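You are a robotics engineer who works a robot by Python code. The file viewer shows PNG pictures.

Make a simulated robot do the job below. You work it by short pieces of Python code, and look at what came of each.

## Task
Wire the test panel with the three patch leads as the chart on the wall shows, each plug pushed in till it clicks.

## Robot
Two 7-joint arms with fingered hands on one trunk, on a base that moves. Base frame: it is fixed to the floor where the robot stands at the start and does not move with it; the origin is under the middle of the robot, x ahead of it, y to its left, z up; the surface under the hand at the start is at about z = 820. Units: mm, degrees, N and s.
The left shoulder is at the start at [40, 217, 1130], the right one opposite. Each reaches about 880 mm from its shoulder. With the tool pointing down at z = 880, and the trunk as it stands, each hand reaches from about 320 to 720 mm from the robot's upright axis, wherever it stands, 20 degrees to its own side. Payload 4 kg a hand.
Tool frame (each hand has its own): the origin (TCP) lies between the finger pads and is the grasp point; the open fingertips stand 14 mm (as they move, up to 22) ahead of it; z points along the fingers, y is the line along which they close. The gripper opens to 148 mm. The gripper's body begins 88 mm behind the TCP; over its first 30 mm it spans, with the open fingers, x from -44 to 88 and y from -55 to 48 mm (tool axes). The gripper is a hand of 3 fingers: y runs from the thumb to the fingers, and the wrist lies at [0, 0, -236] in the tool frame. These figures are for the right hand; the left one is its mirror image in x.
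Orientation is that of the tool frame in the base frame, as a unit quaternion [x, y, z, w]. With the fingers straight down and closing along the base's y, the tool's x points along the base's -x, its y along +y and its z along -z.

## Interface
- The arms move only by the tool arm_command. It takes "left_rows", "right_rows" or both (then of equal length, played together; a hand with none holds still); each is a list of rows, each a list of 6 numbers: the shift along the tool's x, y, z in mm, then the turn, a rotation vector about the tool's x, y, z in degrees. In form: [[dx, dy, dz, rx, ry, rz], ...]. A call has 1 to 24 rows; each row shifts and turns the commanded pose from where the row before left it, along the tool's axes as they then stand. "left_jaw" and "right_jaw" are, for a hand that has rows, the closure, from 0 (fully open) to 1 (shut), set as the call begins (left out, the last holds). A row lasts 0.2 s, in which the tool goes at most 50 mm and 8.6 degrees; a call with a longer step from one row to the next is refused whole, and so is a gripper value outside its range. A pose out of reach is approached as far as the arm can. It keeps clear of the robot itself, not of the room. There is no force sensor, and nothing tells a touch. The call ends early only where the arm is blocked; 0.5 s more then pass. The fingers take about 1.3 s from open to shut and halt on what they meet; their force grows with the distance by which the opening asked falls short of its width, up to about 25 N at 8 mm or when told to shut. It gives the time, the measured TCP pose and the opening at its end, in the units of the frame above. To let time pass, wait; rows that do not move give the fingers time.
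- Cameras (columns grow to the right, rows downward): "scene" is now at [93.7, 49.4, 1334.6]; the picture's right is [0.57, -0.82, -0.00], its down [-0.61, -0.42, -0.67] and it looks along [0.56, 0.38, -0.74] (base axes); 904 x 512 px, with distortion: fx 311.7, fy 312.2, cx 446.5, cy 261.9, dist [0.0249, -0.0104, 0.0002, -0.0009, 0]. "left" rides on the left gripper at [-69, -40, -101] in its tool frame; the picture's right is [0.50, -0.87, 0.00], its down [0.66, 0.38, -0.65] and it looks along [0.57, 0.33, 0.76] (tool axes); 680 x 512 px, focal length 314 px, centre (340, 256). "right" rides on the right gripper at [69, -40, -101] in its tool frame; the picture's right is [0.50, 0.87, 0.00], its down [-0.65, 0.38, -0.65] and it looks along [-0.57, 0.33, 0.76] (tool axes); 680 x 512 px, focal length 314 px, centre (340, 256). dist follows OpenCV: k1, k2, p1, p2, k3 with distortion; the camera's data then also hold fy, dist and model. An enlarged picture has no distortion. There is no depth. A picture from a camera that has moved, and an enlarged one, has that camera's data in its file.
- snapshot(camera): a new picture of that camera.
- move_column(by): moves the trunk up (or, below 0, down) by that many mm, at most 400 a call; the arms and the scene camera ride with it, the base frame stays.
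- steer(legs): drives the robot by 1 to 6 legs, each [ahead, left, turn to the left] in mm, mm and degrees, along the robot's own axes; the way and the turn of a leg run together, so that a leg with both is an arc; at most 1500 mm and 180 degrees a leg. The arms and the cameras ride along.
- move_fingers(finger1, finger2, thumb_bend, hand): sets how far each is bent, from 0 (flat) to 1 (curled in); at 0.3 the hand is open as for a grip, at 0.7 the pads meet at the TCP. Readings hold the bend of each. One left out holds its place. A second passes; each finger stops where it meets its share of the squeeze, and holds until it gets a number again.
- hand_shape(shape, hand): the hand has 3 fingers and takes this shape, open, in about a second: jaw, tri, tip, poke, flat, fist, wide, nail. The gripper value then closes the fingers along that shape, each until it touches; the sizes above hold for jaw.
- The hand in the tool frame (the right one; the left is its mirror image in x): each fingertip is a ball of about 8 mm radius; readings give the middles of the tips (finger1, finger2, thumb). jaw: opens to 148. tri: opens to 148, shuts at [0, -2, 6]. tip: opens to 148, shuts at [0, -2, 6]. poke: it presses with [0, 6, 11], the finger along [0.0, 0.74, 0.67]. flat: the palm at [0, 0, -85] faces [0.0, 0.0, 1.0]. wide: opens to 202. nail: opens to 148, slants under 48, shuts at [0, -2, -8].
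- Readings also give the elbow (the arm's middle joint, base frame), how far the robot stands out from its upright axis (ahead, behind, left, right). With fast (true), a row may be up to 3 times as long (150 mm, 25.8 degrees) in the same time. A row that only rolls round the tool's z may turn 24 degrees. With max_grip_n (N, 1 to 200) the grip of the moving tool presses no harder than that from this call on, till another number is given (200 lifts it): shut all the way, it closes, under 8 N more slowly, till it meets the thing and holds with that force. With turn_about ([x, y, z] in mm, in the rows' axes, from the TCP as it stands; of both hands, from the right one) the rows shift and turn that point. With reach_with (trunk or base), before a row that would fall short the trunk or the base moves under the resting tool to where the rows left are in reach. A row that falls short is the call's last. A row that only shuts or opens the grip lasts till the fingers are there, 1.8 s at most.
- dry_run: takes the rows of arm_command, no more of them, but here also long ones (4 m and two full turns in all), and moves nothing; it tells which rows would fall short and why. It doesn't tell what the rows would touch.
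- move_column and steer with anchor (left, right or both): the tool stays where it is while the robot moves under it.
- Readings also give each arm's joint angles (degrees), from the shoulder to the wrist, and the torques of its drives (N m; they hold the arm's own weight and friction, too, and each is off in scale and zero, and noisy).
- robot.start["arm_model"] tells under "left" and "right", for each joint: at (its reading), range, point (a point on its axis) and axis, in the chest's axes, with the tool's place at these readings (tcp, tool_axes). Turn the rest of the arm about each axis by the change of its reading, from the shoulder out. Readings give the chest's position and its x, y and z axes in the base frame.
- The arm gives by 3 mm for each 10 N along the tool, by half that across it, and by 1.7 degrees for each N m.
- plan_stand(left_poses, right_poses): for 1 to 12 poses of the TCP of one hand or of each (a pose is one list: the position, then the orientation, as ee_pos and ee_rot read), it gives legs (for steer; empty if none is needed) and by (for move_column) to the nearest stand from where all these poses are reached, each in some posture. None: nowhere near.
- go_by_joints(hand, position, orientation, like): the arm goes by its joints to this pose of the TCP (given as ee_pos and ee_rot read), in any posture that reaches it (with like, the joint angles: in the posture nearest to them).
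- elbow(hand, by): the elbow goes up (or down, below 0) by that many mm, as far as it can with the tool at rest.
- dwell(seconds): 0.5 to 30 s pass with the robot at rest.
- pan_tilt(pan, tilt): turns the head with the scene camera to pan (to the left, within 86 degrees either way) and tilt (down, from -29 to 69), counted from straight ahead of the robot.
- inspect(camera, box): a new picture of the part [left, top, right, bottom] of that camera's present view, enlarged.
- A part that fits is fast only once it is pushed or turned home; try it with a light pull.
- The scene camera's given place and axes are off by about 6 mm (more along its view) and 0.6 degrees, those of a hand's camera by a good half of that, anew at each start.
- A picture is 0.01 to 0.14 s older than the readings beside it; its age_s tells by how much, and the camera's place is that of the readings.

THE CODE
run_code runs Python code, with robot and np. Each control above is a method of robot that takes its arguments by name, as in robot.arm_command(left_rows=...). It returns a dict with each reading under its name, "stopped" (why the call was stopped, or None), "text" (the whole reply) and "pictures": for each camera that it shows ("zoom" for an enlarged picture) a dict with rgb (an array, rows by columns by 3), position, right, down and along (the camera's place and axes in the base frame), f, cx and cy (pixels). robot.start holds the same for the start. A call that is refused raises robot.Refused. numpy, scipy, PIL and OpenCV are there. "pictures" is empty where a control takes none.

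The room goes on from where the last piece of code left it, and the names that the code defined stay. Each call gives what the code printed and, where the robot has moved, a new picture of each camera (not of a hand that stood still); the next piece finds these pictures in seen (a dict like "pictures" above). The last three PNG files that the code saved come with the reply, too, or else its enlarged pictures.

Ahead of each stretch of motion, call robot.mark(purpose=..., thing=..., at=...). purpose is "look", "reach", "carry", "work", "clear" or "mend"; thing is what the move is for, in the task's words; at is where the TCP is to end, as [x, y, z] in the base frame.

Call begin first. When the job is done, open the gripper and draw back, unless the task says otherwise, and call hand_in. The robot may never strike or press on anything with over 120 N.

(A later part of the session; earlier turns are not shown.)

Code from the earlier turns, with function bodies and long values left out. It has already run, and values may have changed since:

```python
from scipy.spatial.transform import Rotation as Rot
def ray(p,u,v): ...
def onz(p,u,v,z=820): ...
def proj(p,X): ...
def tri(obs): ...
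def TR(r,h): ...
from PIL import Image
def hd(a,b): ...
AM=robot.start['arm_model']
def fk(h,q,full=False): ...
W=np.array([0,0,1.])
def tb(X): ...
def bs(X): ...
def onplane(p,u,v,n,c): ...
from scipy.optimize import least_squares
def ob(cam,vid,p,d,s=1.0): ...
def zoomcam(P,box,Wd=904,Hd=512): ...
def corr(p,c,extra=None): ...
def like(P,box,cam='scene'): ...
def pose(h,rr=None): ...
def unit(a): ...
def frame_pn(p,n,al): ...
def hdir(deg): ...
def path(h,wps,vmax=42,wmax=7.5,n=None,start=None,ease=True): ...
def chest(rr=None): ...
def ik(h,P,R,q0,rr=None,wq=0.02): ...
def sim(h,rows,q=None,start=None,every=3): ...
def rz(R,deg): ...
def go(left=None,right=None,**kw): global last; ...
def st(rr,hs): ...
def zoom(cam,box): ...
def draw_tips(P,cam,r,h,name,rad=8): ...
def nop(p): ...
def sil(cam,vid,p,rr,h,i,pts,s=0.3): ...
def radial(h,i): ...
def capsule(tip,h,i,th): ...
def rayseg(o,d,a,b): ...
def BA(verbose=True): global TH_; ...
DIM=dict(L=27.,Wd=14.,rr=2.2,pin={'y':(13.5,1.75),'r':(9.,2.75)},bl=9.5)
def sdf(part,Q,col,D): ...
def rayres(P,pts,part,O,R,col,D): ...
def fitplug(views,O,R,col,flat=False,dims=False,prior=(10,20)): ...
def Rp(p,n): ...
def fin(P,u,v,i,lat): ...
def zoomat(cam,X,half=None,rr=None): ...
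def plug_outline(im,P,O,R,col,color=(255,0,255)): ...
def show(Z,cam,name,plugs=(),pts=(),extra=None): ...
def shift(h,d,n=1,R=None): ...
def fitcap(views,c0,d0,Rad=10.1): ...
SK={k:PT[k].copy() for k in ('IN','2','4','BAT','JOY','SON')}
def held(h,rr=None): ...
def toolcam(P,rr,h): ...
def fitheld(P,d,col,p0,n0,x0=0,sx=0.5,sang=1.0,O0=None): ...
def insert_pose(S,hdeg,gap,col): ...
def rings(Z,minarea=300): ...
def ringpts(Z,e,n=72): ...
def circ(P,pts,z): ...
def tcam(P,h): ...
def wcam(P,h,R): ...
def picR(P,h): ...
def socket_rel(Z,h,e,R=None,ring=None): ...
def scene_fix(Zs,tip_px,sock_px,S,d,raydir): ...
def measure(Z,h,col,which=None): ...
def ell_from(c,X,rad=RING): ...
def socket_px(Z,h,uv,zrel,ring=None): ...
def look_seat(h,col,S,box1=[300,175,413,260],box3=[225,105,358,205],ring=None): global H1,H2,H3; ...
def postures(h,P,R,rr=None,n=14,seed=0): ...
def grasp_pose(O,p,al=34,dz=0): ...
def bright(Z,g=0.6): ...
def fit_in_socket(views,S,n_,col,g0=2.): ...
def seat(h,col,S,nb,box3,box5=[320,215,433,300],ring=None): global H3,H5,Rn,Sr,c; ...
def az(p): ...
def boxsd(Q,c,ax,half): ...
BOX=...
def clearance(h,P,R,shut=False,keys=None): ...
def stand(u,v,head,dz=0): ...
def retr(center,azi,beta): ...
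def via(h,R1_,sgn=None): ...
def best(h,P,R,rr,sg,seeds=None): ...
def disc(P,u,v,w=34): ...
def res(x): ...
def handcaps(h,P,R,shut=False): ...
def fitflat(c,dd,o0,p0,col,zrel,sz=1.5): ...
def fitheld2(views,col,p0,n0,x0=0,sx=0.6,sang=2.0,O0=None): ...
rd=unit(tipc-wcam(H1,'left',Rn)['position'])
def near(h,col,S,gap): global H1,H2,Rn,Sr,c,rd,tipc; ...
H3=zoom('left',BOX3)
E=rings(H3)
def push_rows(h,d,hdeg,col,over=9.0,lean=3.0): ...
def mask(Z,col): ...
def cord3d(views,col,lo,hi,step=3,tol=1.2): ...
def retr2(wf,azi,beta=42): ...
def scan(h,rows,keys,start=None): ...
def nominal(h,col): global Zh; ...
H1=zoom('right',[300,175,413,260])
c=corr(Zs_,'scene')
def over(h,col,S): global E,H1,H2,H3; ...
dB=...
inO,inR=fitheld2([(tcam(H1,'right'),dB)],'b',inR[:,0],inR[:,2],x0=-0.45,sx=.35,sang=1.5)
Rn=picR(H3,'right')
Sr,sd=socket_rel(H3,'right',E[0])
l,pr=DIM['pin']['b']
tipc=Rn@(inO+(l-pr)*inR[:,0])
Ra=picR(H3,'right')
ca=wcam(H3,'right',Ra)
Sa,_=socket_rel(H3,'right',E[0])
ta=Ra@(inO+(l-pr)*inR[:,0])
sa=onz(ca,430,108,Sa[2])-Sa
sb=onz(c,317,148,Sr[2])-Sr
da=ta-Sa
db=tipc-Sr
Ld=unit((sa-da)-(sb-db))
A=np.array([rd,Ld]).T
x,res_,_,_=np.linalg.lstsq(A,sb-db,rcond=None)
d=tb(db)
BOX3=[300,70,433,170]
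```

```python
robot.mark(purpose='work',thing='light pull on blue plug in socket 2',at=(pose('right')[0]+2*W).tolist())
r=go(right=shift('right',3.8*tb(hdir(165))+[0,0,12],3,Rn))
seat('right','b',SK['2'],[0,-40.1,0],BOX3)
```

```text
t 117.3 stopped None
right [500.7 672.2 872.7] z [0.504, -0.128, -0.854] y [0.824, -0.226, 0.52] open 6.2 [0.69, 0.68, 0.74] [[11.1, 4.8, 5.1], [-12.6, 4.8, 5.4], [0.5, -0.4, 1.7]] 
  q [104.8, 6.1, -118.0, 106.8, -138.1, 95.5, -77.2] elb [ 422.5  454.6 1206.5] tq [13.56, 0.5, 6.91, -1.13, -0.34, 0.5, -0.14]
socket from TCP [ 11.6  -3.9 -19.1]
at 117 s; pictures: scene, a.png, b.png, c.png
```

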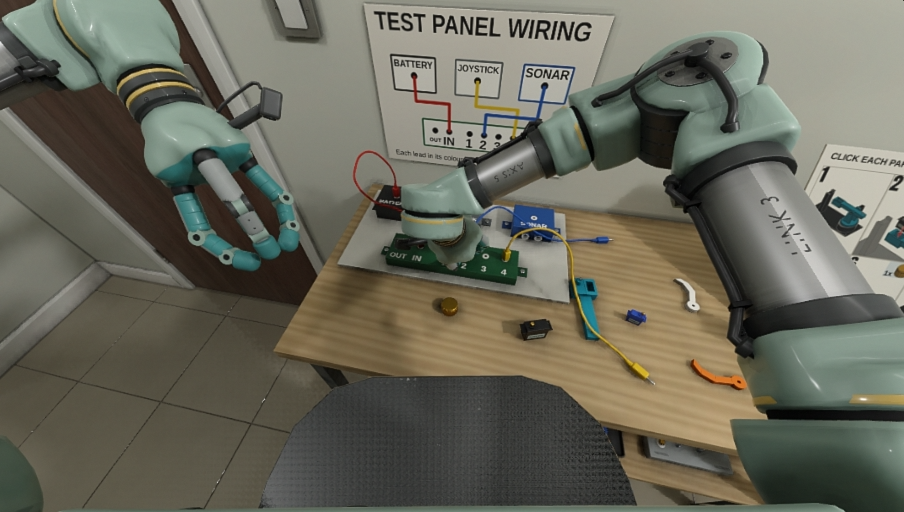

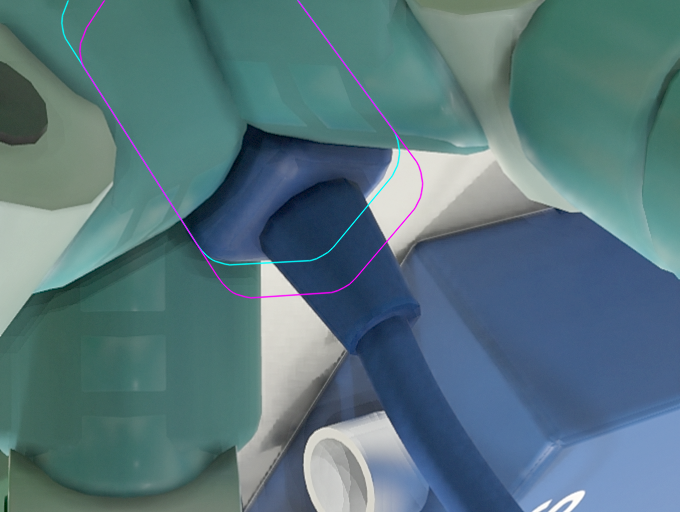

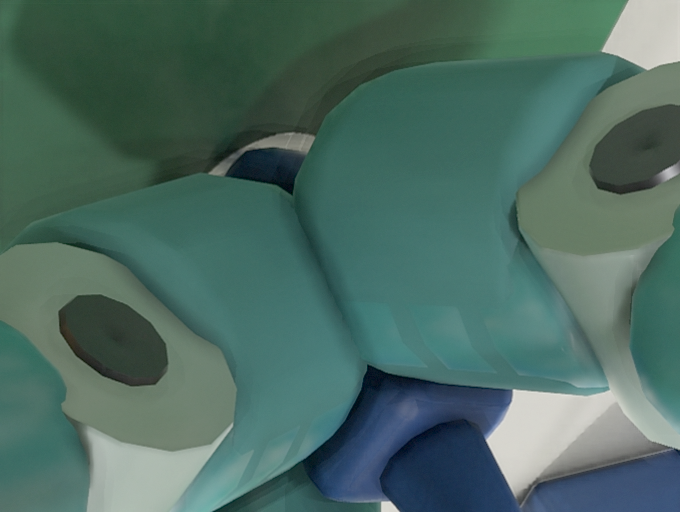

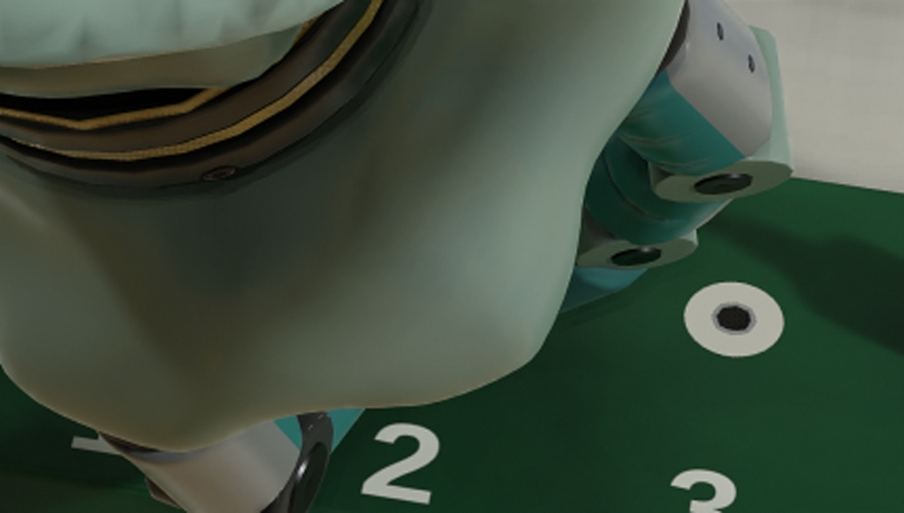

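```python
import inspect as _i
print(BOX)
print({k:tb(v) for k,v in SK.items()})
```

```text
{'servo': (array([298.3, 568.4, 837.6]), array([[ 0.5,  0.9,  0. ],
       [-0.9,  0.5,  0. ],
       [ 0. , -0. ,  1. ]]), array([20. ,  9.8, 17.6])), 'servotab': (array([298.4, 568.5, 848.4]), array([[ 0.5,  0.9,  0. ],
       [-0.9,  0.5,  0. ],
       [ 0. , -0. ,  1. ]]), array([27. ,  9.8,  1.3])), 'knob': (array([298.4, 726.6, 830. ]), array([[ 1. , -0.1,  0. ],
       [ 0.1,  1. ,  0. ],
       [ 0. ,  0. ,  1. ]]), array([13. , 13. , 10.5])), 'green': (array([406.4, 757.4, 840. ]), array([[ 1. , -0.1,  0. ],
       [ 0.1,  1. ,  0. ],
       [ 0. ,  0. ,  1. ]]), array([ 35., 140.,  12.])), 'joy': (array([539.4, 774.1, 841. ]), array([[ 1. , -0.1,  0. ],
       [ 0.1,  1. ,  0. ],
       [ 0. ,  0. ,  1. ]]), array([38. , 42. , 14.5])), 'stick': (array([571.1, 748.1, 864. ]), array([[ 1. , -0.1,  0. ],
       [ 0.1,  1. ,  0. ],
       [ 0. ,  0. ,  1. ]]), array([ 9.,  9., 10.])), 'bat': (array([518.2, 932.7, 850. ]), array([[ 1. , -0.1,  0. ],
       [ 0.1,  1. ,  0. ],
       [ 0. ,  0. ,  1. ]]), array([38., 44., 24.])), 'son': (array([560.5, 615.5, 845. ]), array([[ 1. , -0.1,  0. ],
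       [ 0.1,  1. ,  0. ],
       [ 0. ,  0. ,  1. ]]), array([38., 45., 19.])), 'wall': (array([ 718.2,  600.3, 1100. ]), array([[ 1. , -0.1,  0. ],
       [ 0.1,  1. ,  0. ],
       [ 0. ,  0. ,  1. ]]), array([  50., 2000.,  600.])), 'poster': (array([561. ,  14.3, 951. ]), array([[ 0.9, -0.1,  0.5],
       [ 0.1,  1. ,  0.1],
       [-0.5,  0. ,  0.9]]), array([  4., 203., 151.])), 'teal': (array([426.6, 492.7, 835. ]), array([[ 1. , -0.1,  0. ],
       [ 0.1,  1. ,  0. ],
       [ 0. ,  0. ,  1. ]]), array([22., 26., 17.])), 'tealbar': (array([360.1, 476.8, 826. ]), array([[ 1. , -0.1,  0. ],
       [ 0.1,  1. ,  0. ],
       [ 0. ,  0. ,  1. ]]), array([52., 16.,  7.])), 'bservo': (array([388.8, 397.9, 835. ]), array([[ 1. , -0.1,  0. ],
       [ 0.1,  1. ,  0. ],
       [ 0. ,  0. ,  1. ]]), array([12., 18., 15.]))}
{'IN': array([513.2, 766.1, 851.8]), '2': array([512.9, 668.1, 851.8]), '4': array([512.9, 588.1, 851.8]), 'BAT': array([637.3, 855.7, 872.5]), 'JOY': array([637.4, 696. , 855.3]), 'SON': array([636.5, 535.8, 863.8])}
at 117 s; pictures: none, as the robot has not moved
```

```python
S0=robot.snapshot(camera='scene')['pictures']['scene']
Image.fromarray(S0['rgb']).resize((1808,1024),Image.LANCZOS).save('a.png')
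```

```text
at 117 s; pictures: a.png
```

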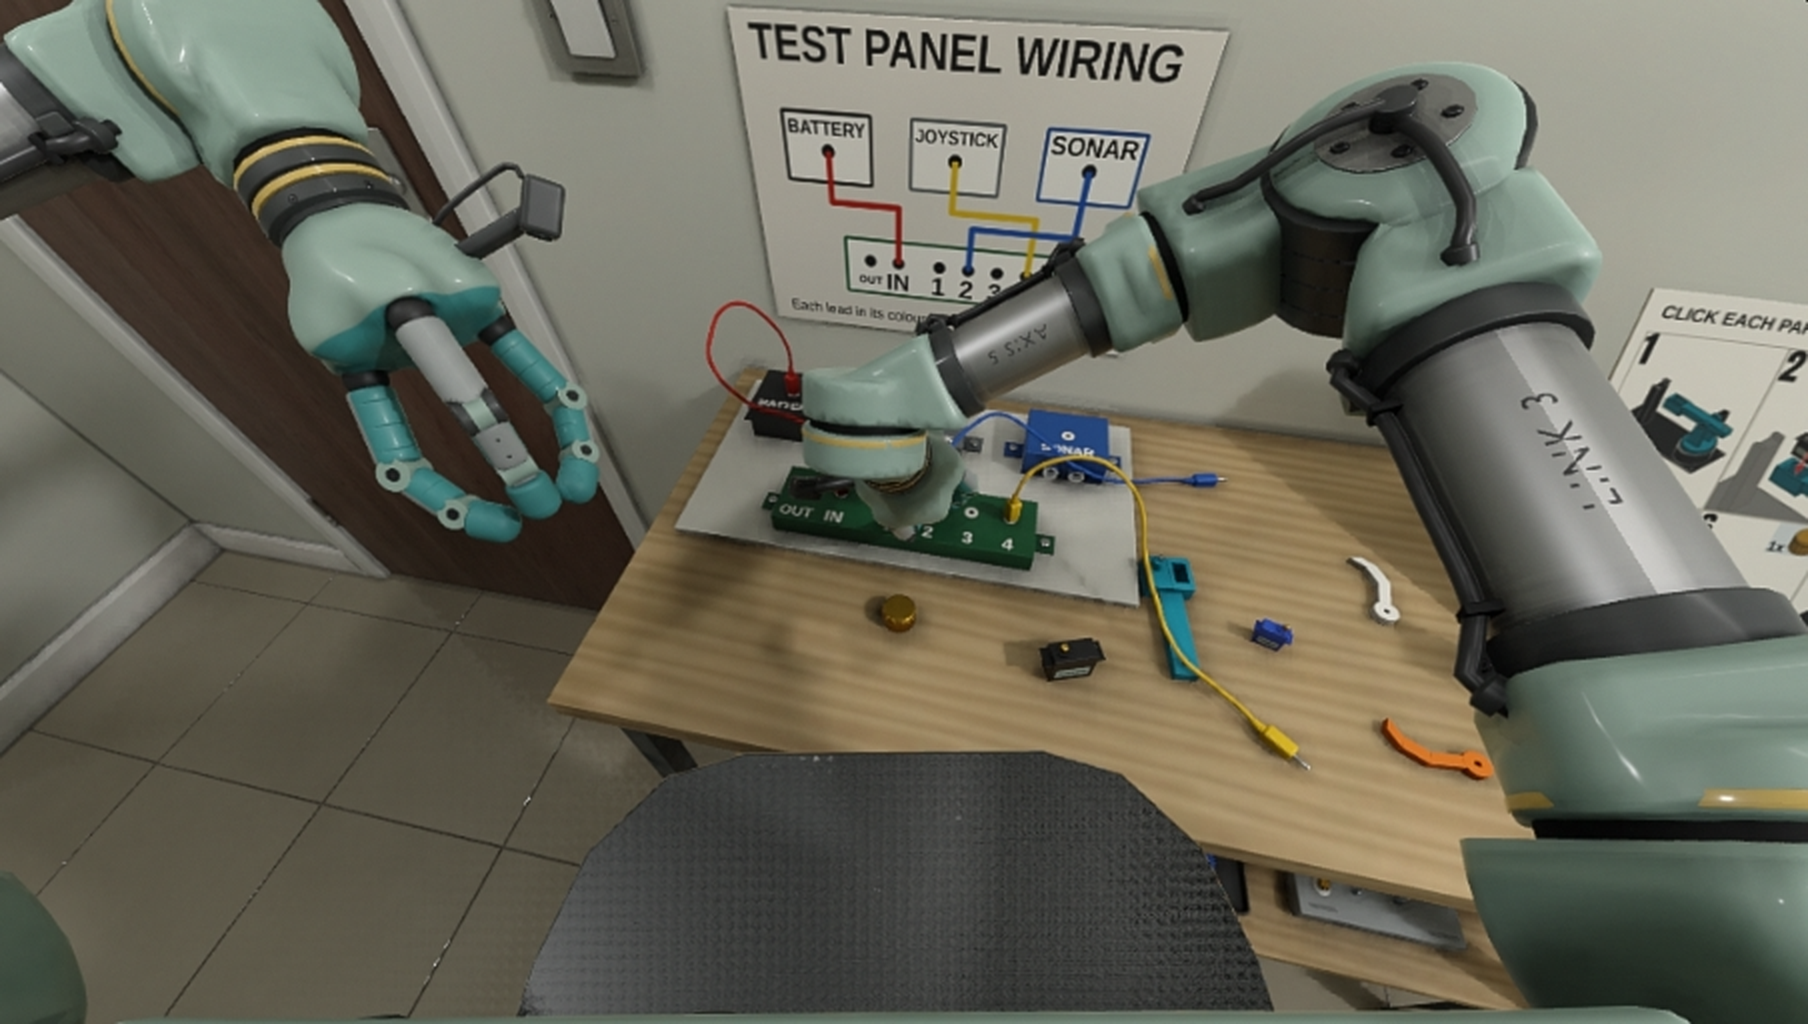

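```python
ZY=zoom('scene',[610,348,680,388]);ZB=zoom('scene',[565,220,635,260]);ZA=zoom('scene',[440,180,700,400])
Image.fromarray(ZY['rgb']).save('a.png');Image.fromarray(ZB['rgb']).save('b.png');Image.fromarray(ZA['rgb']).save('c.png');print(ZY['rgb'].shape,ZA['rgb'].shape)
print(AM['left']['range'])
```

```text
(513, 904, 3) (513, 904, 3)
[[-66.0, 170.0], [-23.0, 147.0], [-147.0, 147.0], [2.0, 144.0], [-164.0, 164.0], [-164.0, 164.0], [-172.0, 172.0]]
at 117 s; pictures: a.png, b.png, c.png
```

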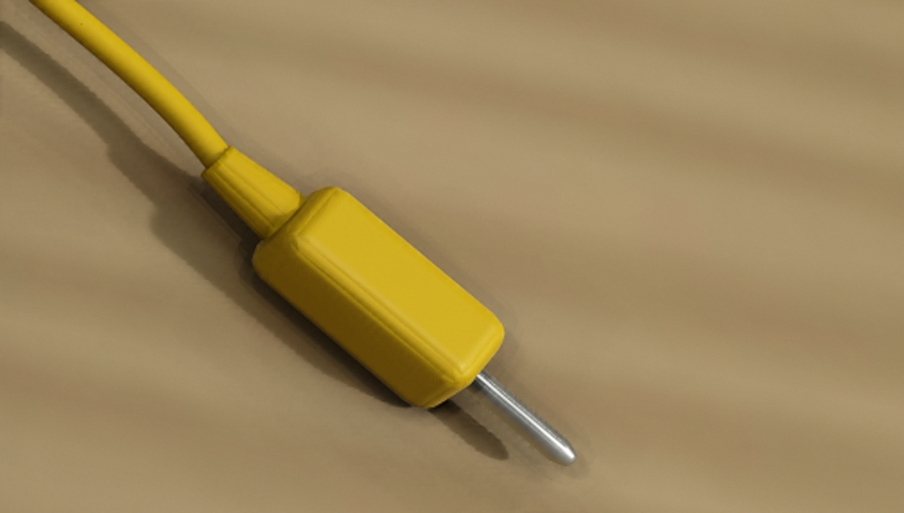

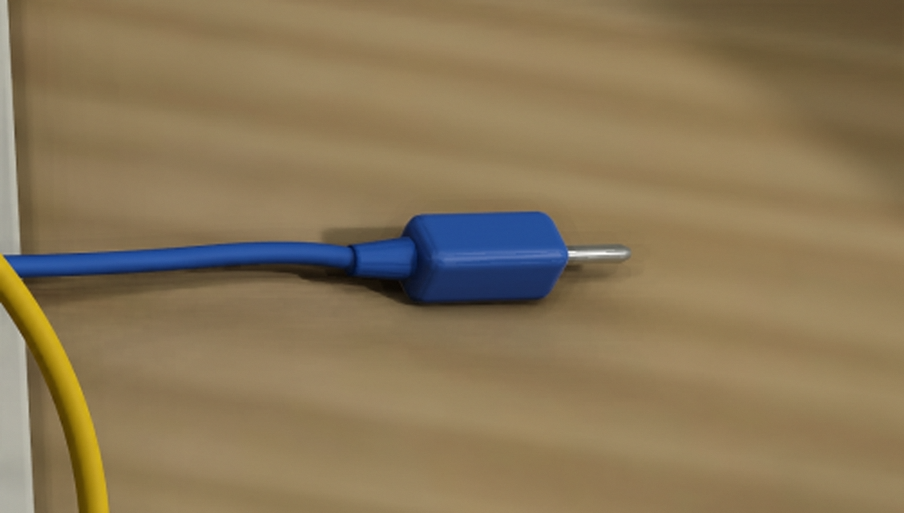

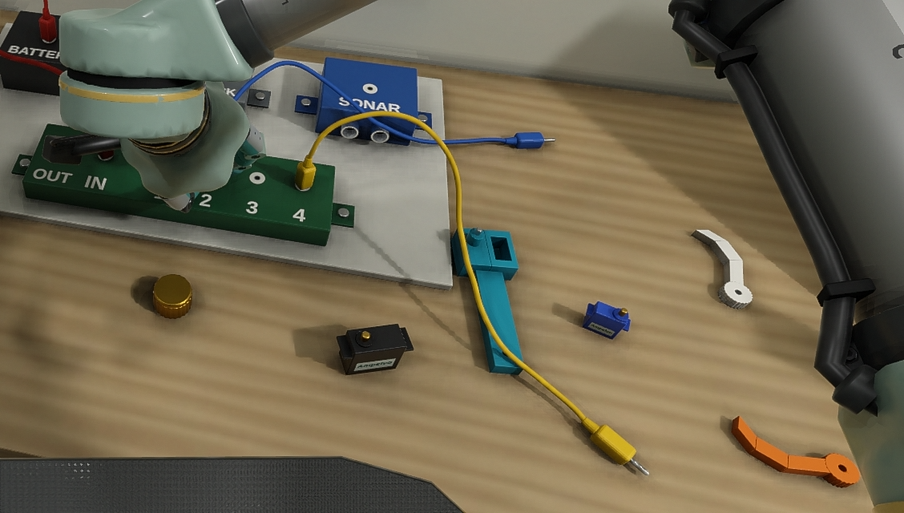

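```python
cY=corr(ZY,'scene');cB=corr(ZB,'scene')
dY={'b':[(360,202),(420,250),(490,307),(504,335),(440,404),(420,407),(395,394),(330,339),(262,278),(253,258),(315,192),(335,187)],'p':[(505,388),(560,435),(575,459),(550,453),(495,404)]}
dB={'b':[(430,214),(480,212),(535,211),(555,221),(569,255),(553,290),(530,299),(480,301),(425,303),(406,290),(407,224)],'p':[(580,246),(615,245),(631,253),(615,262),(580,264)]}
o0=onz(cY,470,370,827);OY,RY,_=fitplug([(cY,dY,.3)],o0,Rp(hdir(235),W),'y',flat=.3);print('Y flat',tb(OY),az(RY[:,0]))
def fitrest(c,dd,o0,R0,col):
    "lowest point of the body on the table; free tilt"
    def un(x): return o0+x[:3],R0@Rot.from_rotvec(np.radians(x[3:])).as_matrix()
    def res(x):
        o,r_=un(x);out=[]
        for part,pts in dd.items(): out+=list(np.array(rayres(c,pts,part,o,r_,col,DIM))/.2)
        L,Wd,rr=DIM['L'],DIM['Wd'],DIM['rr']
        low=min((o+r_@np.array([a,b_,-(Wd/2-rr)]))[2] for a in (-rr,-L+rr) for b_ in (-(Wd/2-rr),Wd/2-rr))-rr
        return np.r_[out,(low-820.2)/.3,x[:2]/20,x[3:]/15]
    s=least_squares(res,np.array([0,0,0,.1,.1,0.]),jac='3-point',loss='soft_l1',f_scale=2);print('res',s.fun[:-6].round(1));return un(s.x)
OY2,RY2=fitrest(cY,dY,OY,RY,'y');print('Y rest',tb(OY2),az(RY2[:,0]),'pitch',np.degrees(np.arcsin(RY2[2,0])),'roll',np.degrees(np.arcsin(RY2[2,1])))
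o0=onz(cB,560,255,827);OB,RB,_=fitplug([(cB,dB,.3)],o0,Rp(hdir(290),W),'b',flat=.3);print('B flat',tb(OB),az(RB[:,0]))
OB2,RB2=fitrest(cB,dB,OB,RB,'b');print('B rest',tb(OB2),az(RB2[:,0]),'pitch',np.degrees(np.arcsin(RB2[2,0])),'roll',np.degrees(np.arcsin(RB2[2,1])))
show(ZY,'scene','a.png',[(OY2,RY2,'y')]);show(ZB,'scene','b.png',[(OB2,RB2,'b')]);show(ZA,'scene','c.png',pts=[SK['SON'],SK['4'],(SK['4']+SK['2'])/2])
```

```text
res [-0.   0.4  0.5 -0.6 -0.4 -0.2  0.8  0.7 -0.5 -0.5 -1.1 -0.5 -1.2 -1.7 -0.7 -1.4 -2.4]
sd [0.22, 0.21, 0.3, 0.29, 0.29, 0.68]
Y flat [328.5 341.7 826.8] 230.26480652431394
res [-0.3  0.3  0.6 -1.1 -0.3 -0.4  1.   0.8 -1.  -0.1 -0.4 -0.2 -1.7 -2.4  0.6 -2.2 -3.7]
Y rest [328.6 341.7 826.6] 234.03016965040382 pitch -5.292496722366152 roll -2.739601020481569
res [-0.7 -0.3 -0.5  0.1 -0.7 -0.  -1.1 -0.6 -0.3 -1.  -0.2 -0.9 -0.8 -0.4 -0.7 -0.1]
sd [0.38, 0.18, 0.3, 0.29, 0.28, 0.65]
B flat [638.3 364.6 826.8] 283.5970758981799
res [-1.2 -0.5 -0.7  0.3 -1.3  0.1 -1.6 -0.9 -0.3 -0.9  0.1 -1.2 -1.   0.1 -1.2 -0.2]
B rest [638.4 364.6 826.6] 284.0709395213616 pitch -0.7235632307524976 roll -0.3196835568935359
at 117 s; pictures: a.png, b.png, c.png
```

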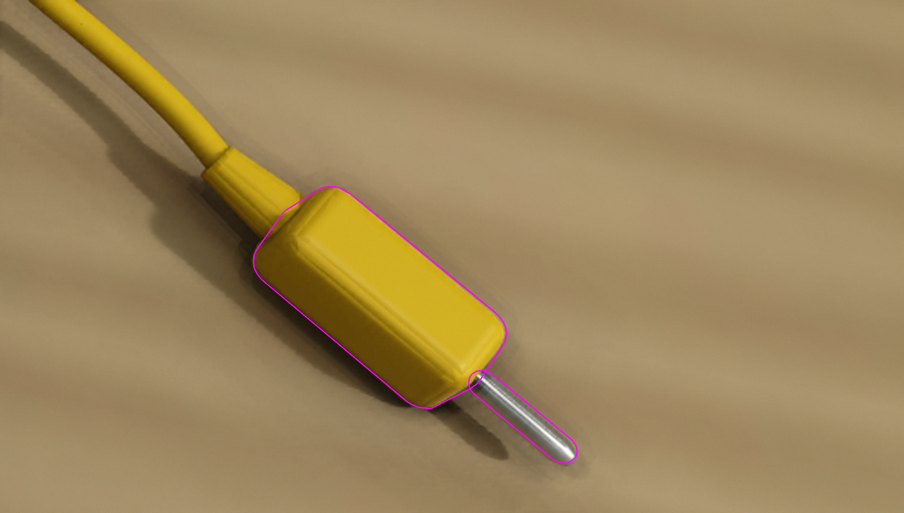

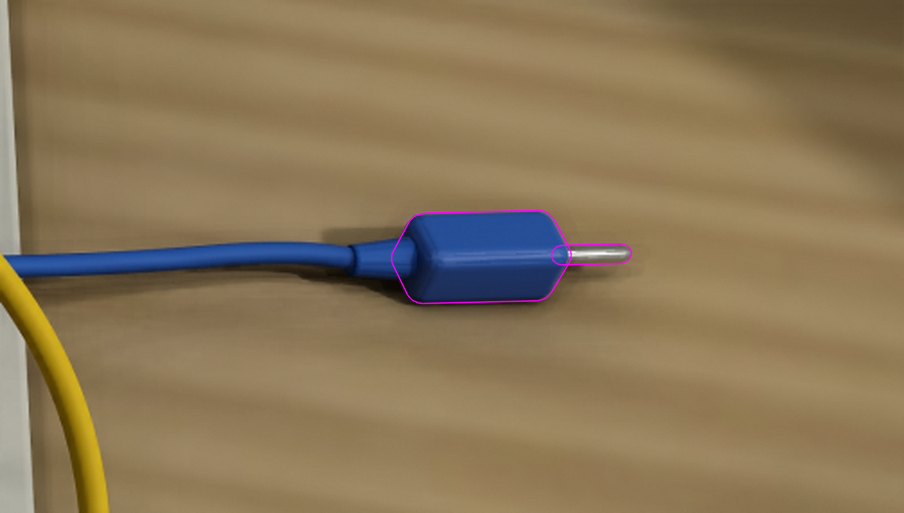

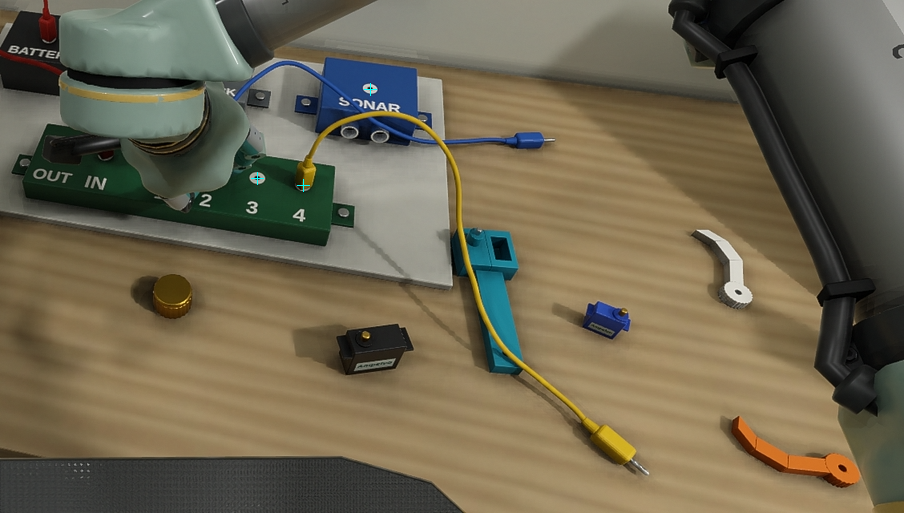

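```python
GY,GYR=grasp_pose(OY2,hdir(233),34);GB,GBR=grasp_pose(OB2,hdir(284),34)
print('Y',tb(GY),clearance('left',GY,GYR));print('B',tb(GB),clearance('left',GB,GBR),clearance('right',GB,GBR))
def nomins(S,hd,al=34,gap=0):
    R=frame_pn(-W,hdir(hd),al);return S+gap*W-R@np.array([0,.3,22.]),R
for stn in [(-15.8,599.4,12),(-15.8,599.4,0),(-15,520,0),(-15,520,-10),(-15,450,0),(-15,450,-10)]:
    rr=stand(*stn);print(stn)
    print('  L Y',best('left',GY,GYR,rr,1))
    for hd in (230,250): print('  L JOY',hd,best('left',*nomins(SK['JOY'],hd),rr,1))
    print('  L B',best('left',GB,GBR,rr,1))
    for hd in (220,250,280): print('  L SON',hd,best('left',*nomins(SK['SON'],hd),rr,1))
    print('  R B',best('right',GB,GBR,rr,1))
    for hd in (220,250,280): print('  R SON',hd,best('right',*nomins(SK['SON'],hd),rr,1))
```

```text
Y [339.5 356.1 839.1] {'servo': np.float64(40.7), 'servotab': np.float64(39.0), 'knob': np.float64(167.6), 'green': np.float64(81.6), 'joy': np.float64(189.3), 'stick': np.float64(222.3), 'bat': np.float64(303.4), 'son': np.float64(135.6), 'wall': np.float64(242.0), 'poster': np.float64(221.7), 'teal': np.float64(37.8), 'tealbar': np.float64(19.0), 'bservo': np.float64(12.1)}
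B [634.  382.2 839.1] {'servo': np.float64(180.6), 'servotab': np.float64(179.4), 'knob': np.float64(201.5), 'green': np.float64(66.3), 'joy': np.float64(100.2), 'stick': np.float64(104.4), 'bat': np.float64(217.1), 'son': np.float64(-2.3), 'wall': np.float64(30.6), 'poster': np.float64(238.4), 'teal': np.float64(58.4), 'tealbar': np.float64(96.7), 'bservo': np.float64(130.6)} {'servo': np.float64(173.3), 'servotab': np.float64(171.4), 'knob': np.float64(201.5), 'green': np.float64(66.3), 'joy': np.float64(100.2), 'stick': np.float64(104.4), 'bat': np.float64(217.1), 'son': np.float64(-2.3), 'wall': np.float64(65.1), 'poster': np.float64(238.4), 'teal': np.float64(58.4), 'tealbar': np.float64(96.7), 'bservo': np.float64(126.2)}
(-15.8, 599.4, 12)
  L Y m 6 q [68, -17, -90, 60, -78, 75, -98] elb [319, 752, 1005]
  L JOY 230 m 7 q [93, -16, -114, 48, -134, 97, -104] elb [343, 767, 1137]
  L JOY 250 none
  L B none
  L SON 220 none
  L SON 250 none
  L SON 280 none
  R B m 12 q [93, 15, -134, 68, -145, 118, 104] elb [437, 399, 1131]
  R SON 220 m 18 q [102, 44, -119, 101, -119, 46, -153] elb [389, 220, 1175]
  R SON 250 m 38 q [70, 45, -67, 85, -113, 78, 134] elb [380, 215, 1048]
  R SON 280 m 55 q [84, 37, -88, 58, -87, 88, 81] elb [413, 268, 1098]
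(-15.8, 599.4, 0)
  L Y m 21 q [70, -1, -90, 75, -76, 64, -87] elb [368, 775, 1004]
  L JOY 230 m 24 q [97, 2, -117, 68, -135, 100, -92] elb [391, 799, 1162]
  L JOY 250 m 15 q [93, -7, -116, 44, -134, 111, -95] elb [385, 741, 1135]
  L B m 15 q [74, -7, -90, 35, -65, 43, -71] elb [371, 738, 1032]
  L SON 220 m 2 q [93, -21, -114, 41, -133, 100, -106] elb [358, 659, 1134]
  L SON 250 none
  L SON 280 none
  R B m 17 q [58, -5, -41, 48, 99, 143, 37] elb [345, 433, 956]
  R SON 220 m 9 q [63, 24, -54, 88, -151, 93, 163] elb [340, 254, 989]
  R SON 250 m 44 q [82, 28, -84, 70, -99, 70, 127] elb [360, 237, 1085]
  R SON 280 m 27 q [85, 12, -90, 29, -88, 99, 64] elb [389, 338, 1099]
(-15, 520, 0)
  L Y m 33 q [70, 11, -90, 87, -76, 64, -86] elb [369, 775, 1004]
  L JOY 230 m 28 q [99, 13, -119, 77, -136, 96, -91] elb [386, 791, 1173]
  L JOY 250 m 28 q [95, 5, -117, 59, -134, 108, -90] elb [392, 742, 1152]
  L B m 29 q [74, 7, -90, 52, -67, 41, -67] elb [379, 749, 1030]
  L SON 220 m 17 q [97, -6, -115, 63, -134, 98, -97] elb [386, 670, 1161]
  L SON 250 none
  L SON 280 none
  R B m 7 q [68, -16, -59, 24, 127, 133, 58] elb [352, 427, 1016]
  R SON 220 m 16 q [100, 16, -117, 84, -110, 44, -155] elb [382, 225, 1177]
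  R SON 250 m 37 q [80, 18, -81, 67, -107, 71, 134] elb [378, 214, 1074]
  R SON 280 m 19 q [85, 1, -90, 21, -87, 97, 67] elb [391, 326, 1099]
(-15, 520, -10)
  L Y m 46 q [71, 23, -92, 97, -74, 55, -79] elb [406, 783, 1015]
  L JOY 230 m 25 q [101, 27, -121, 89, -139, 99, -85] elb [417, 806, 1183]
  L JOY 250 m 27 q [99, 20, -120, 74, -135, 109, -82] elb [426, 765, 1169]
  L B m 46 q [72, 23, -87, 68, -79, 35, -51] elb [410, 781, 1025]
  L SON 220 m 28 q [100, 8, -118, 77, -135, 100, -89] elb [424, 683, 1178]
  L SON 250 m 18 q [94, -4, -117, 45, -134, 117, -91] elb [410, 607, 1142]
  L SON 280 none
  R B none
  R SON 220 m 4 q [71, 3, -67, 71, -146, 84, 168] elb [335, 246, 1024]
  R SON 250 m 24 q [85, 2, -90, 50, -92, 69, 123] elb [350, 253, 1096]
  R SON 280 none
(-15, 450, 0)
  L Y m 44 q [70, 21, -91, 95, -74, 65, -90] elb [357, 770, 1012]
  L JOY 230 m 26 q [100, 22, -120, 82, -137, 93, -92] elb [372, 777, 1176]
  L JOY 250 m 28 q [97, 14, -119, 66, -134, 104, -90] elb [386, 730, 1161]
  L B m 39 q [73, 16, -88, 60, -67, 44, -70] elb [371, 739, 1028]
  L SON 220 m 27 q [99, 5, -117, 75, -135, 95, -94] elb [390, 667, 1176]
  L SON 250 m 14 q [93, -9, -116, 43, -134, 112, -96] elb [384, 582, 1138]
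  L SON 280 none
  R B none
  R SON 220 m 18 q [98, 7, -114, 77, -111, 47, -154] elb [391, 215, 1166]
  R SON 250 m 31 q [79, 9, -78, 60, -112, 73, 137] elb [387, 205, 1067]
  R SON 280 none
(-15, 450, -10)
  L Y m 39 q [80, 33, -106, 104, -58, 47, -90] elb [405, 770, 1065]
  L JOY 230 m 22 q [102, 37, -122, 93, -142, 97, -88] elb [398, 795, 1180]
  L JOY 250 m 26 q [100, 30, -121, 79, -137, 106, -83] elb [414, 753, 1172]
  L B m 55 q [71, 32, -85, 74, -75, 38, -58] elb [396, 768, 1026]
  L SON 220 m 26 q [102, 18, -120, 87, -137, 97, -87] elb [424, 678, 1190]
  L SON 250 m 29 q [97, 8, -118, 62, -134, 114, -85] elb [426, 613, 1161]
  L SON 280 none
  R B none
  R SON 220 m 3 q [95, -7, -111, 63, -102, 48, -168] elb [354, 235, 1149]
  R SON 250 m 14 q [84, -9, -90, 40, -93, 68, 124] elb [353, 250, 1096]
  R SON 280 none
at 117 s; pictures: none, as the robot has not moved
```

```python
SL=robot.snapshot(camera='left')['pictures']['left'];SR=robot.snapshot(camera='right')['pictures']['right']
Image.fromarray(bright(SL,.8)).resize((1360,1024),Image.LANCZOS).save('a.png');Image.fromarray(bright(SR,.8)).resize((1360,1024),Image.LANCZOS).save('b.png')
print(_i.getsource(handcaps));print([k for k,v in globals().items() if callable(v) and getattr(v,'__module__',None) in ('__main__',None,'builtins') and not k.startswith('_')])
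```

```text
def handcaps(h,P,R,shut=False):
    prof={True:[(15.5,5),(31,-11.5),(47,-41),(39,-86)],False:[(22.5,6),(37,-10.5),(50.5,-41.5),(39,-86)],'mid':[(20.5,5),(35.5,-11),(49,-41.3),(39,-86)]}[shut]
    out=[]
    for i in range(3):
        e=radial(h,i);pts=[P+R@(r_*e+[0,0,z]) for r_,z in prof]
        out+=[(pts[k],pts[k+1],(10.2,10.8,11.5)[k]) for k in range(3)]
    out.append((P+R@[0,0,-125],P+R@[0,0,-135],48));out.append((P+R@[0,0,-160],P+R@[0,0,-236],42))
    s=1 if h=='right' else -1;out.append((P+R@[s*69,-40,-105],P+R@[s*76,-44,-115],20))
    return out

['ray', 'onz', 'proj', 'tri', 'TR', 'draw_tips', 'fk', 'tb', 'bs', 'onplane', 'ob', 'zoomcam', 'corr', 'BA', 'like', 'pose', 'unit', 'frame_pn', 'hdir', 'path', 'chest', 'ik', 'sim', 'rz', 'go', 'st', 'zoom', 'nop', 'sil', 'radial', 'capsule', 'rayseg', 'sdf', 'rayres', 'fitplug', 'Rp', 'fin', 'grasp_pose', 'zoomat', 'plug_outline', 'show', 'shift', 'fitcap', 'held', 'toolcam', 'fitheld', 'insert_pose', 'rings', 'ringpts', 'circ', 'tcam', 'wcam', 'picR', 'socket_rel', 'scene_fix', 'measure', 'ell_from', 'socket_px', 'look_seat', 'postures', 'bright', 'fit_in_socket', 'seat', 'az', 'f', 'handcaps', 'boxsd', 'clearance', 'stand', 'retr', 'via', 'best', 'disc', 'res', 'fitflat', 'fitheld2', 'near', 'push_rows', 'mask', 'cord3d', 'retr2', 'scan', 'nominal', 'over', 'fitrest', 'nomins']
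at 117 s; pictures: a.png, b.png
```

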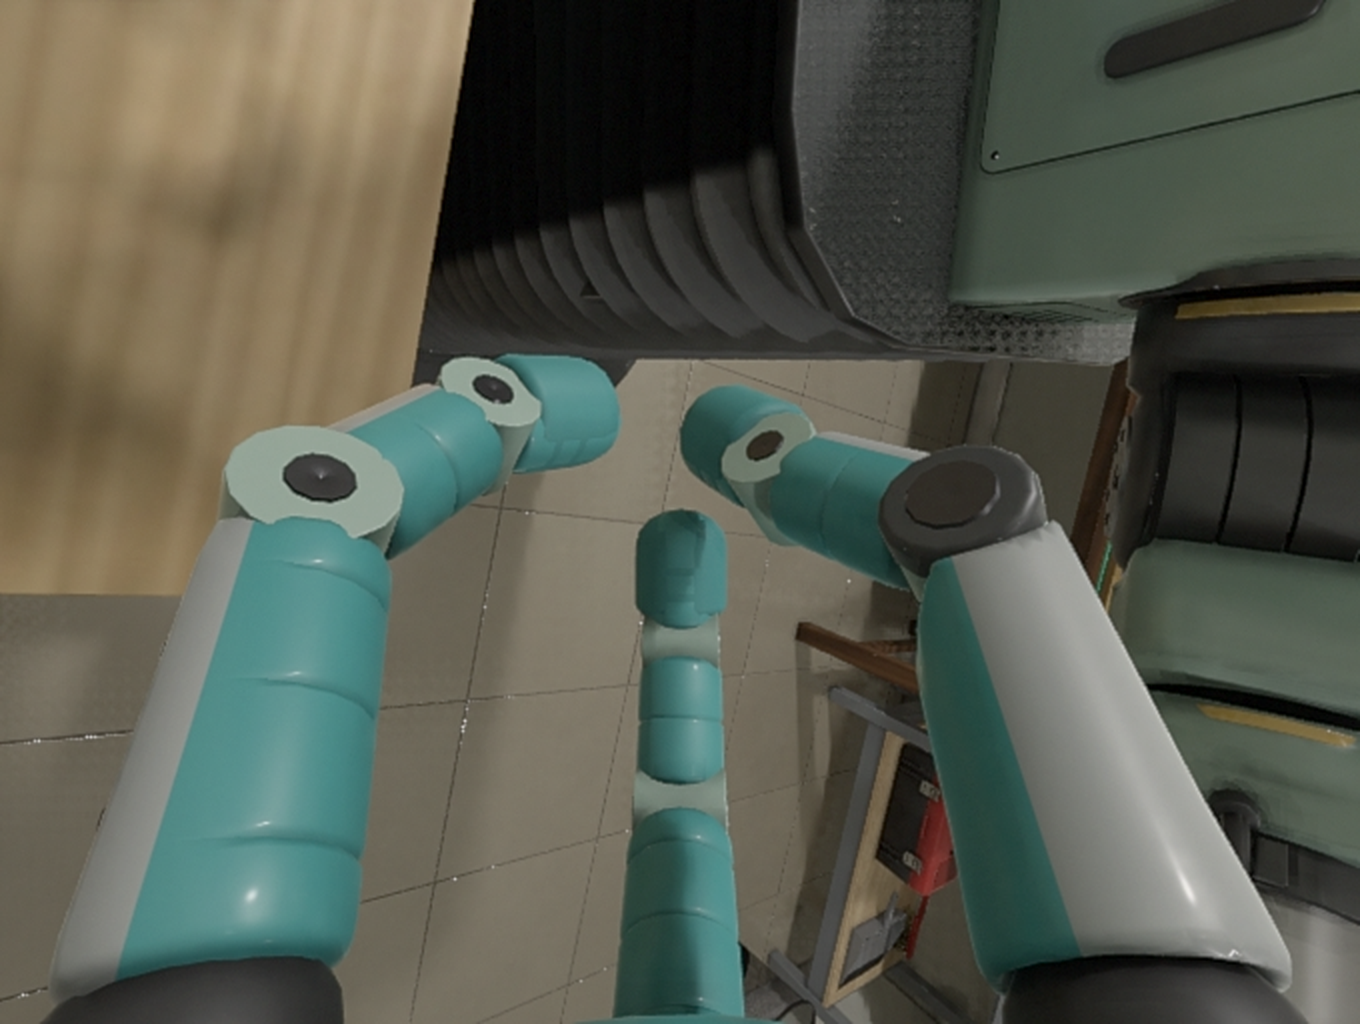

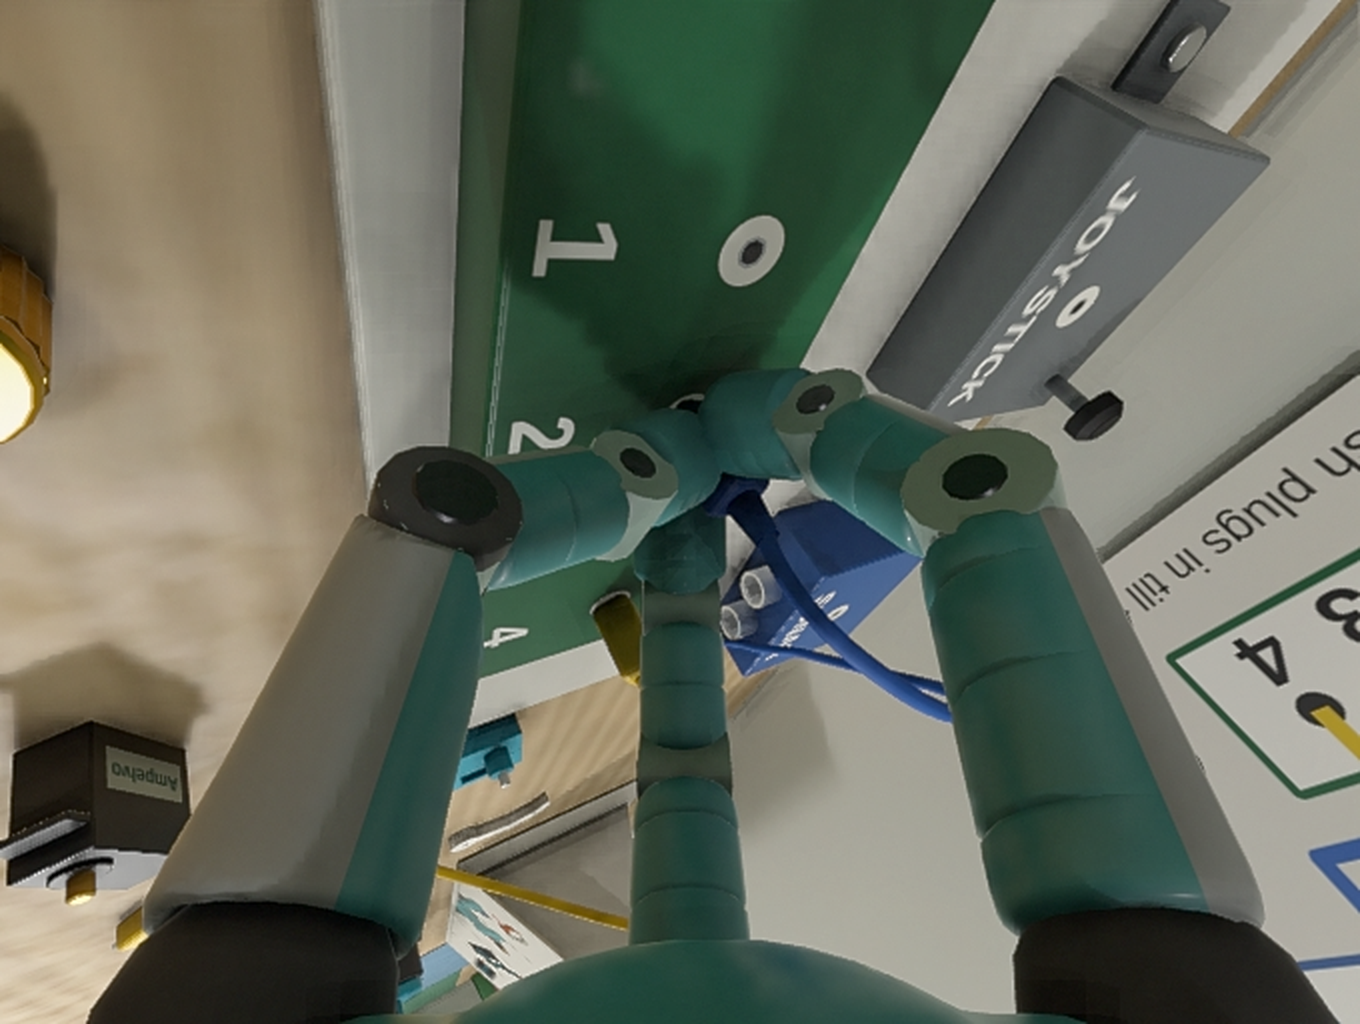

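```python
def rowto(P0,R0,P1,R1): return [float(x) for x in np.r_[R0.T@(P1-P0),np.degrees(Rot.from_matrix(R0.T@R1).as_rotvec())].round(3)]
def chain(h,wps):
    P,R=pose(h);out=[]
    for Q,S in wps: out.append(rowto(P,R,Q,S));P,R=Q,S
    return out
for al in (34,38):
  GY,GYR=grasp_pose(OY2,hdir(233),al)
  for hd in (220,230,240):
    JP,JR=nomins(SK['JOY'],hd,al)
    wps=[(bs([340,450,1000]),GYR),(GY+20*W,GYR),(GY,GYR),(GY+60*W,GYR),(bs([500,470,1000]),nomins(SK['JOY'],hd,al+25)[1]),(bs([600,600,1000]),JR),(JP+40*W,JR),(JP-10*W,JR)]
    r=robot.dry_run(left_rows=chain('left',wps));print(al,hd,r['text'][:500])
```

```text
34 220 left hand would fall short: row 1, 2, 3, 4, 5, 6, 7, 8 (row 1: the arm would meet the other arm; short by 304.0 mm and 7.0 degrees; the last pose is in reach with the trunk moved by -50.0 mm; with reach_with the robot looks for a place from which the rows are in reach)
left fingertips at the last pose, as now bent (base frame): [[554.0, 759.0, 866.0], [526.0, 783.0, 865.0], [529.0, 758.0, 854.0]]
34 230 left hand would fall short: row 1, 2, 3, 4, 5, 6, 7, 8 (row 1: the arm would meet the other arm; short by 304.0 mm and 7.0 degrees; the last pose is in reach with the trunk moved by -50.0 mm; with reach_with the robot looks for a place from which the rows are in reach)
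left fingertips at the last pose, as now bent (base frame): [[555.0, 762.0, 866.0], [524.0, 781.0, 865.0], [531.0, 757.0, 854.0]]
34 240 left hand would fall short: row 1, 2, 3, 4, 5, 6, 7, 8 (row 1: the arm would meet the other arm; short by 304.0 mm and 7.0 degrees; the last pose is in reach with the trunk moved by -150.0 mm; with reach_with the robot looks for a place from which the rows are in reach)
left fingertips at the last pose, as now bent (base frame): [[557.0, 764.0, 865.0], [522.0, 778.0, 865.0], [534.0, 755.0, 854.0]]
38 220 left hand would fall short: row 1, 2, 3, 4, 5, 6, 7, 8 (row 1: the arm would meet the other arm; short by 304.0 mm and 5.0 degrees; the last pose is in reach with the trunk moved by -100.0 mm; with reach_with the robot looks for a place from which the rows are in reach)
left fingertips at the last pose, as now bent (base frame): [[553.0, 758.0, 865.0], [525.0, 782.0, 865.0], [528.0, 758.0, 852.0]]
38 230 left hand would fall short: row 1, 2, 3, 4, 5, 6, 7, 8 (row 1: the arm would meet the other arm; short by 304.0 mm and 5.0 degrees; the last pose is in reach with the trunk moved by -100.0 mm; with reach_with the robot looks for a place from which the rows are in reach)
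left fingertips at the last pose, as now bent (base frame): [[555.0, 760.0, 865.0], [523.0, 780.0, 865.0], [531.0, 756.0, 853.0]]
38 240 left hand would fall short: row 1, 2, 3, 4, 5, 6, 7, 8 (row 1: the arm would meet the other arm; short by 304.0 mm and 5.0 degrees; the last pose is in reach with the trunk moved by -150.0 mm; with reach_with the robot looks for a place from which the rows are in reach)
left fingertips at the last pose, as now bent (base frame): [[556.0, 763.0, 865.0], [522.0, 776.0, 865.0], [533.0, 755.0, 852.0]]
at 117 s; pictures: scene
```

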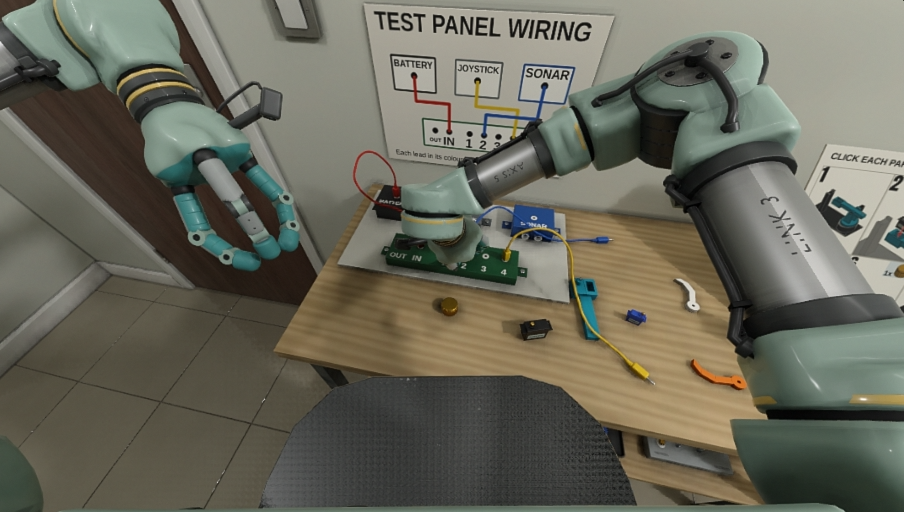

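```python
P,R=pose('right');PkR=frame_pn(hdir(295),W,50);Pk=bs([480,130,1045])
fR=via('right',PkR,+1)
P1=P+28*hdir(165)+45*W;P2=P+50*hdir(165)+125*W
wps=[(P1,R),(P2,fR(.08)),(bs([455,560,1040]),fR(.35)),(bs([470,350,1050]),fR(.7)),(Pk,PkR)]
rowsR=path('right',wps,vmax=46,wmax=8.2);print(len(rowsR))
q,_=sim('right',rowsR,every=2);print(scan('right',rowsR,None))
print(robot.dry_run(right_rows=rowsR[:24])['text'][:600])
```

```text
swing 30.02466890066677 roll 221.32768326800877
30
0 [487.4 675.8 892.1] q [ 107.    5. -117.  108. -136.   97.  -77.] e 0.0 elb [ 419.  462. 1220.] wr [ 369.  706. 1093.]
2 [457.  683.9 973.3] q [ 115.    4. -109.  110. -129.  106.  -72.] e 0.0 elb [ 400.  465. 1273.] wr [ 340.  720. 1175.]
4 [ 452.5  680.5 1008.8] q [ 118.    5. -105.  108. -127.  112.  -62.] e 0.0 elb [ 392.  463. 1290.] wr [ 337.  725. 1209.]
6 [ 452.8  652.9 1024. ] q [ 118.    8. -104.  111. -128.  117.  -50.] e 0.0 elb [ 393.  442. 1296.] wr [ 339.  706. 1223.]
8 [ 453.6  611.3 1033.6] q [ 119.   13. -103.  115. -130.  121.  -38.] e 0.0 elb [ 395.  406. 1297.] wr [ 344.  673. 1233.]
10 [ 454.7  568.1 1039.2] q [ 119.   20. -102.  119. -131.  125.  -26.] e 0.0 elb [ 396.  367. 1294.] wr [ 351.  637. 1239.]
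12 [ 456.6  529.6 1042.7] q [ 119.   25. -102.  122. -134.  130.  -14.] e 0.0 elb [ 394.  335. 1290.] wr [ 353.  607. 1240.]
14 [ 459.5  488.7 1045.6] q [ 120.   30. -103.  125. -138.  134.   -3.] e 0.0 elb [ 388.  301. 1285.] wr [ 358.  575. 1240.]
16 [ 463.   445.6 1047.9] q [ 120.   36. -103.  128. -142.  138.    6.] e 0.0 elb [ 378.  264. 1279.] wr [ 365.  540. 1240.]
18 [ 466.6  400.4 1049.4] q [ 121.   43. -105.  129. -146.  141.   14.] e 0.0 elb [ 362.  225. 1269.] wr [ 375.  502. 1241.]
20 [ 469.8  353.6 1050. ] q [ 122.   50. -106.  129. -150.  144.   21.] e 0.0 elb [ 342.  186. 1258.] wr [ 386.  461. 1242.]
22 [ 472.5  304.9 1049.8] q [ 124.   57. -109.  129. -156.  147.   28.] e 0.0 elb [ 317.  151. 1245.] wr [ 390.  420. 1238.]
24 [ 475.   253.6 1049.1] q [ 127.   64. -113.  128. -162.  148.   35.] e 0.0 elb [ 288.  119. 1231.] wr [ 396.  377. 1234.]
26 [ 477.3  200.  1047.7] q [ 136.   69. -125.  126. -162.  142.   46.] e 0.0 elb [ 255.   94. 1226.] wr [ 404.  330. 1230.]
28 [ 479.5  144.2 1045.6] q [ 148.   74. -138.  121. -162.  136.   57.] e 0.0 elb [ 224.   75. 1219.] wr [ 413.  280. 1226.]
29 [ 480.  130. 1045.] q [ 151.   75. -142.  120. -162.  135.   60.] e 0.0 elb [ 217.   71. 1216.] wr [ 416.  267. 1226.]
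{'servo': 147.7, 'servotab': 146.8, 'knob': 50.1, 'green': 13.0, 'joy': 91.2, 'stick': 143.1, 'bat': 136.8, 'son': 120.2, 'wall': 224.9, 'poster': 80.2, 'teal': 169.8, 'tealbar': 188.0, 'bservo': 172.3}
every row is in reach
right fingertips at the last pose, as now bent (base frame): [[426.0, 328.0, 1049.0], [432.0, 348.0, 1041.0], [433.0, 338.0, 1050.0]]
at 117 s; pictures: scene
```

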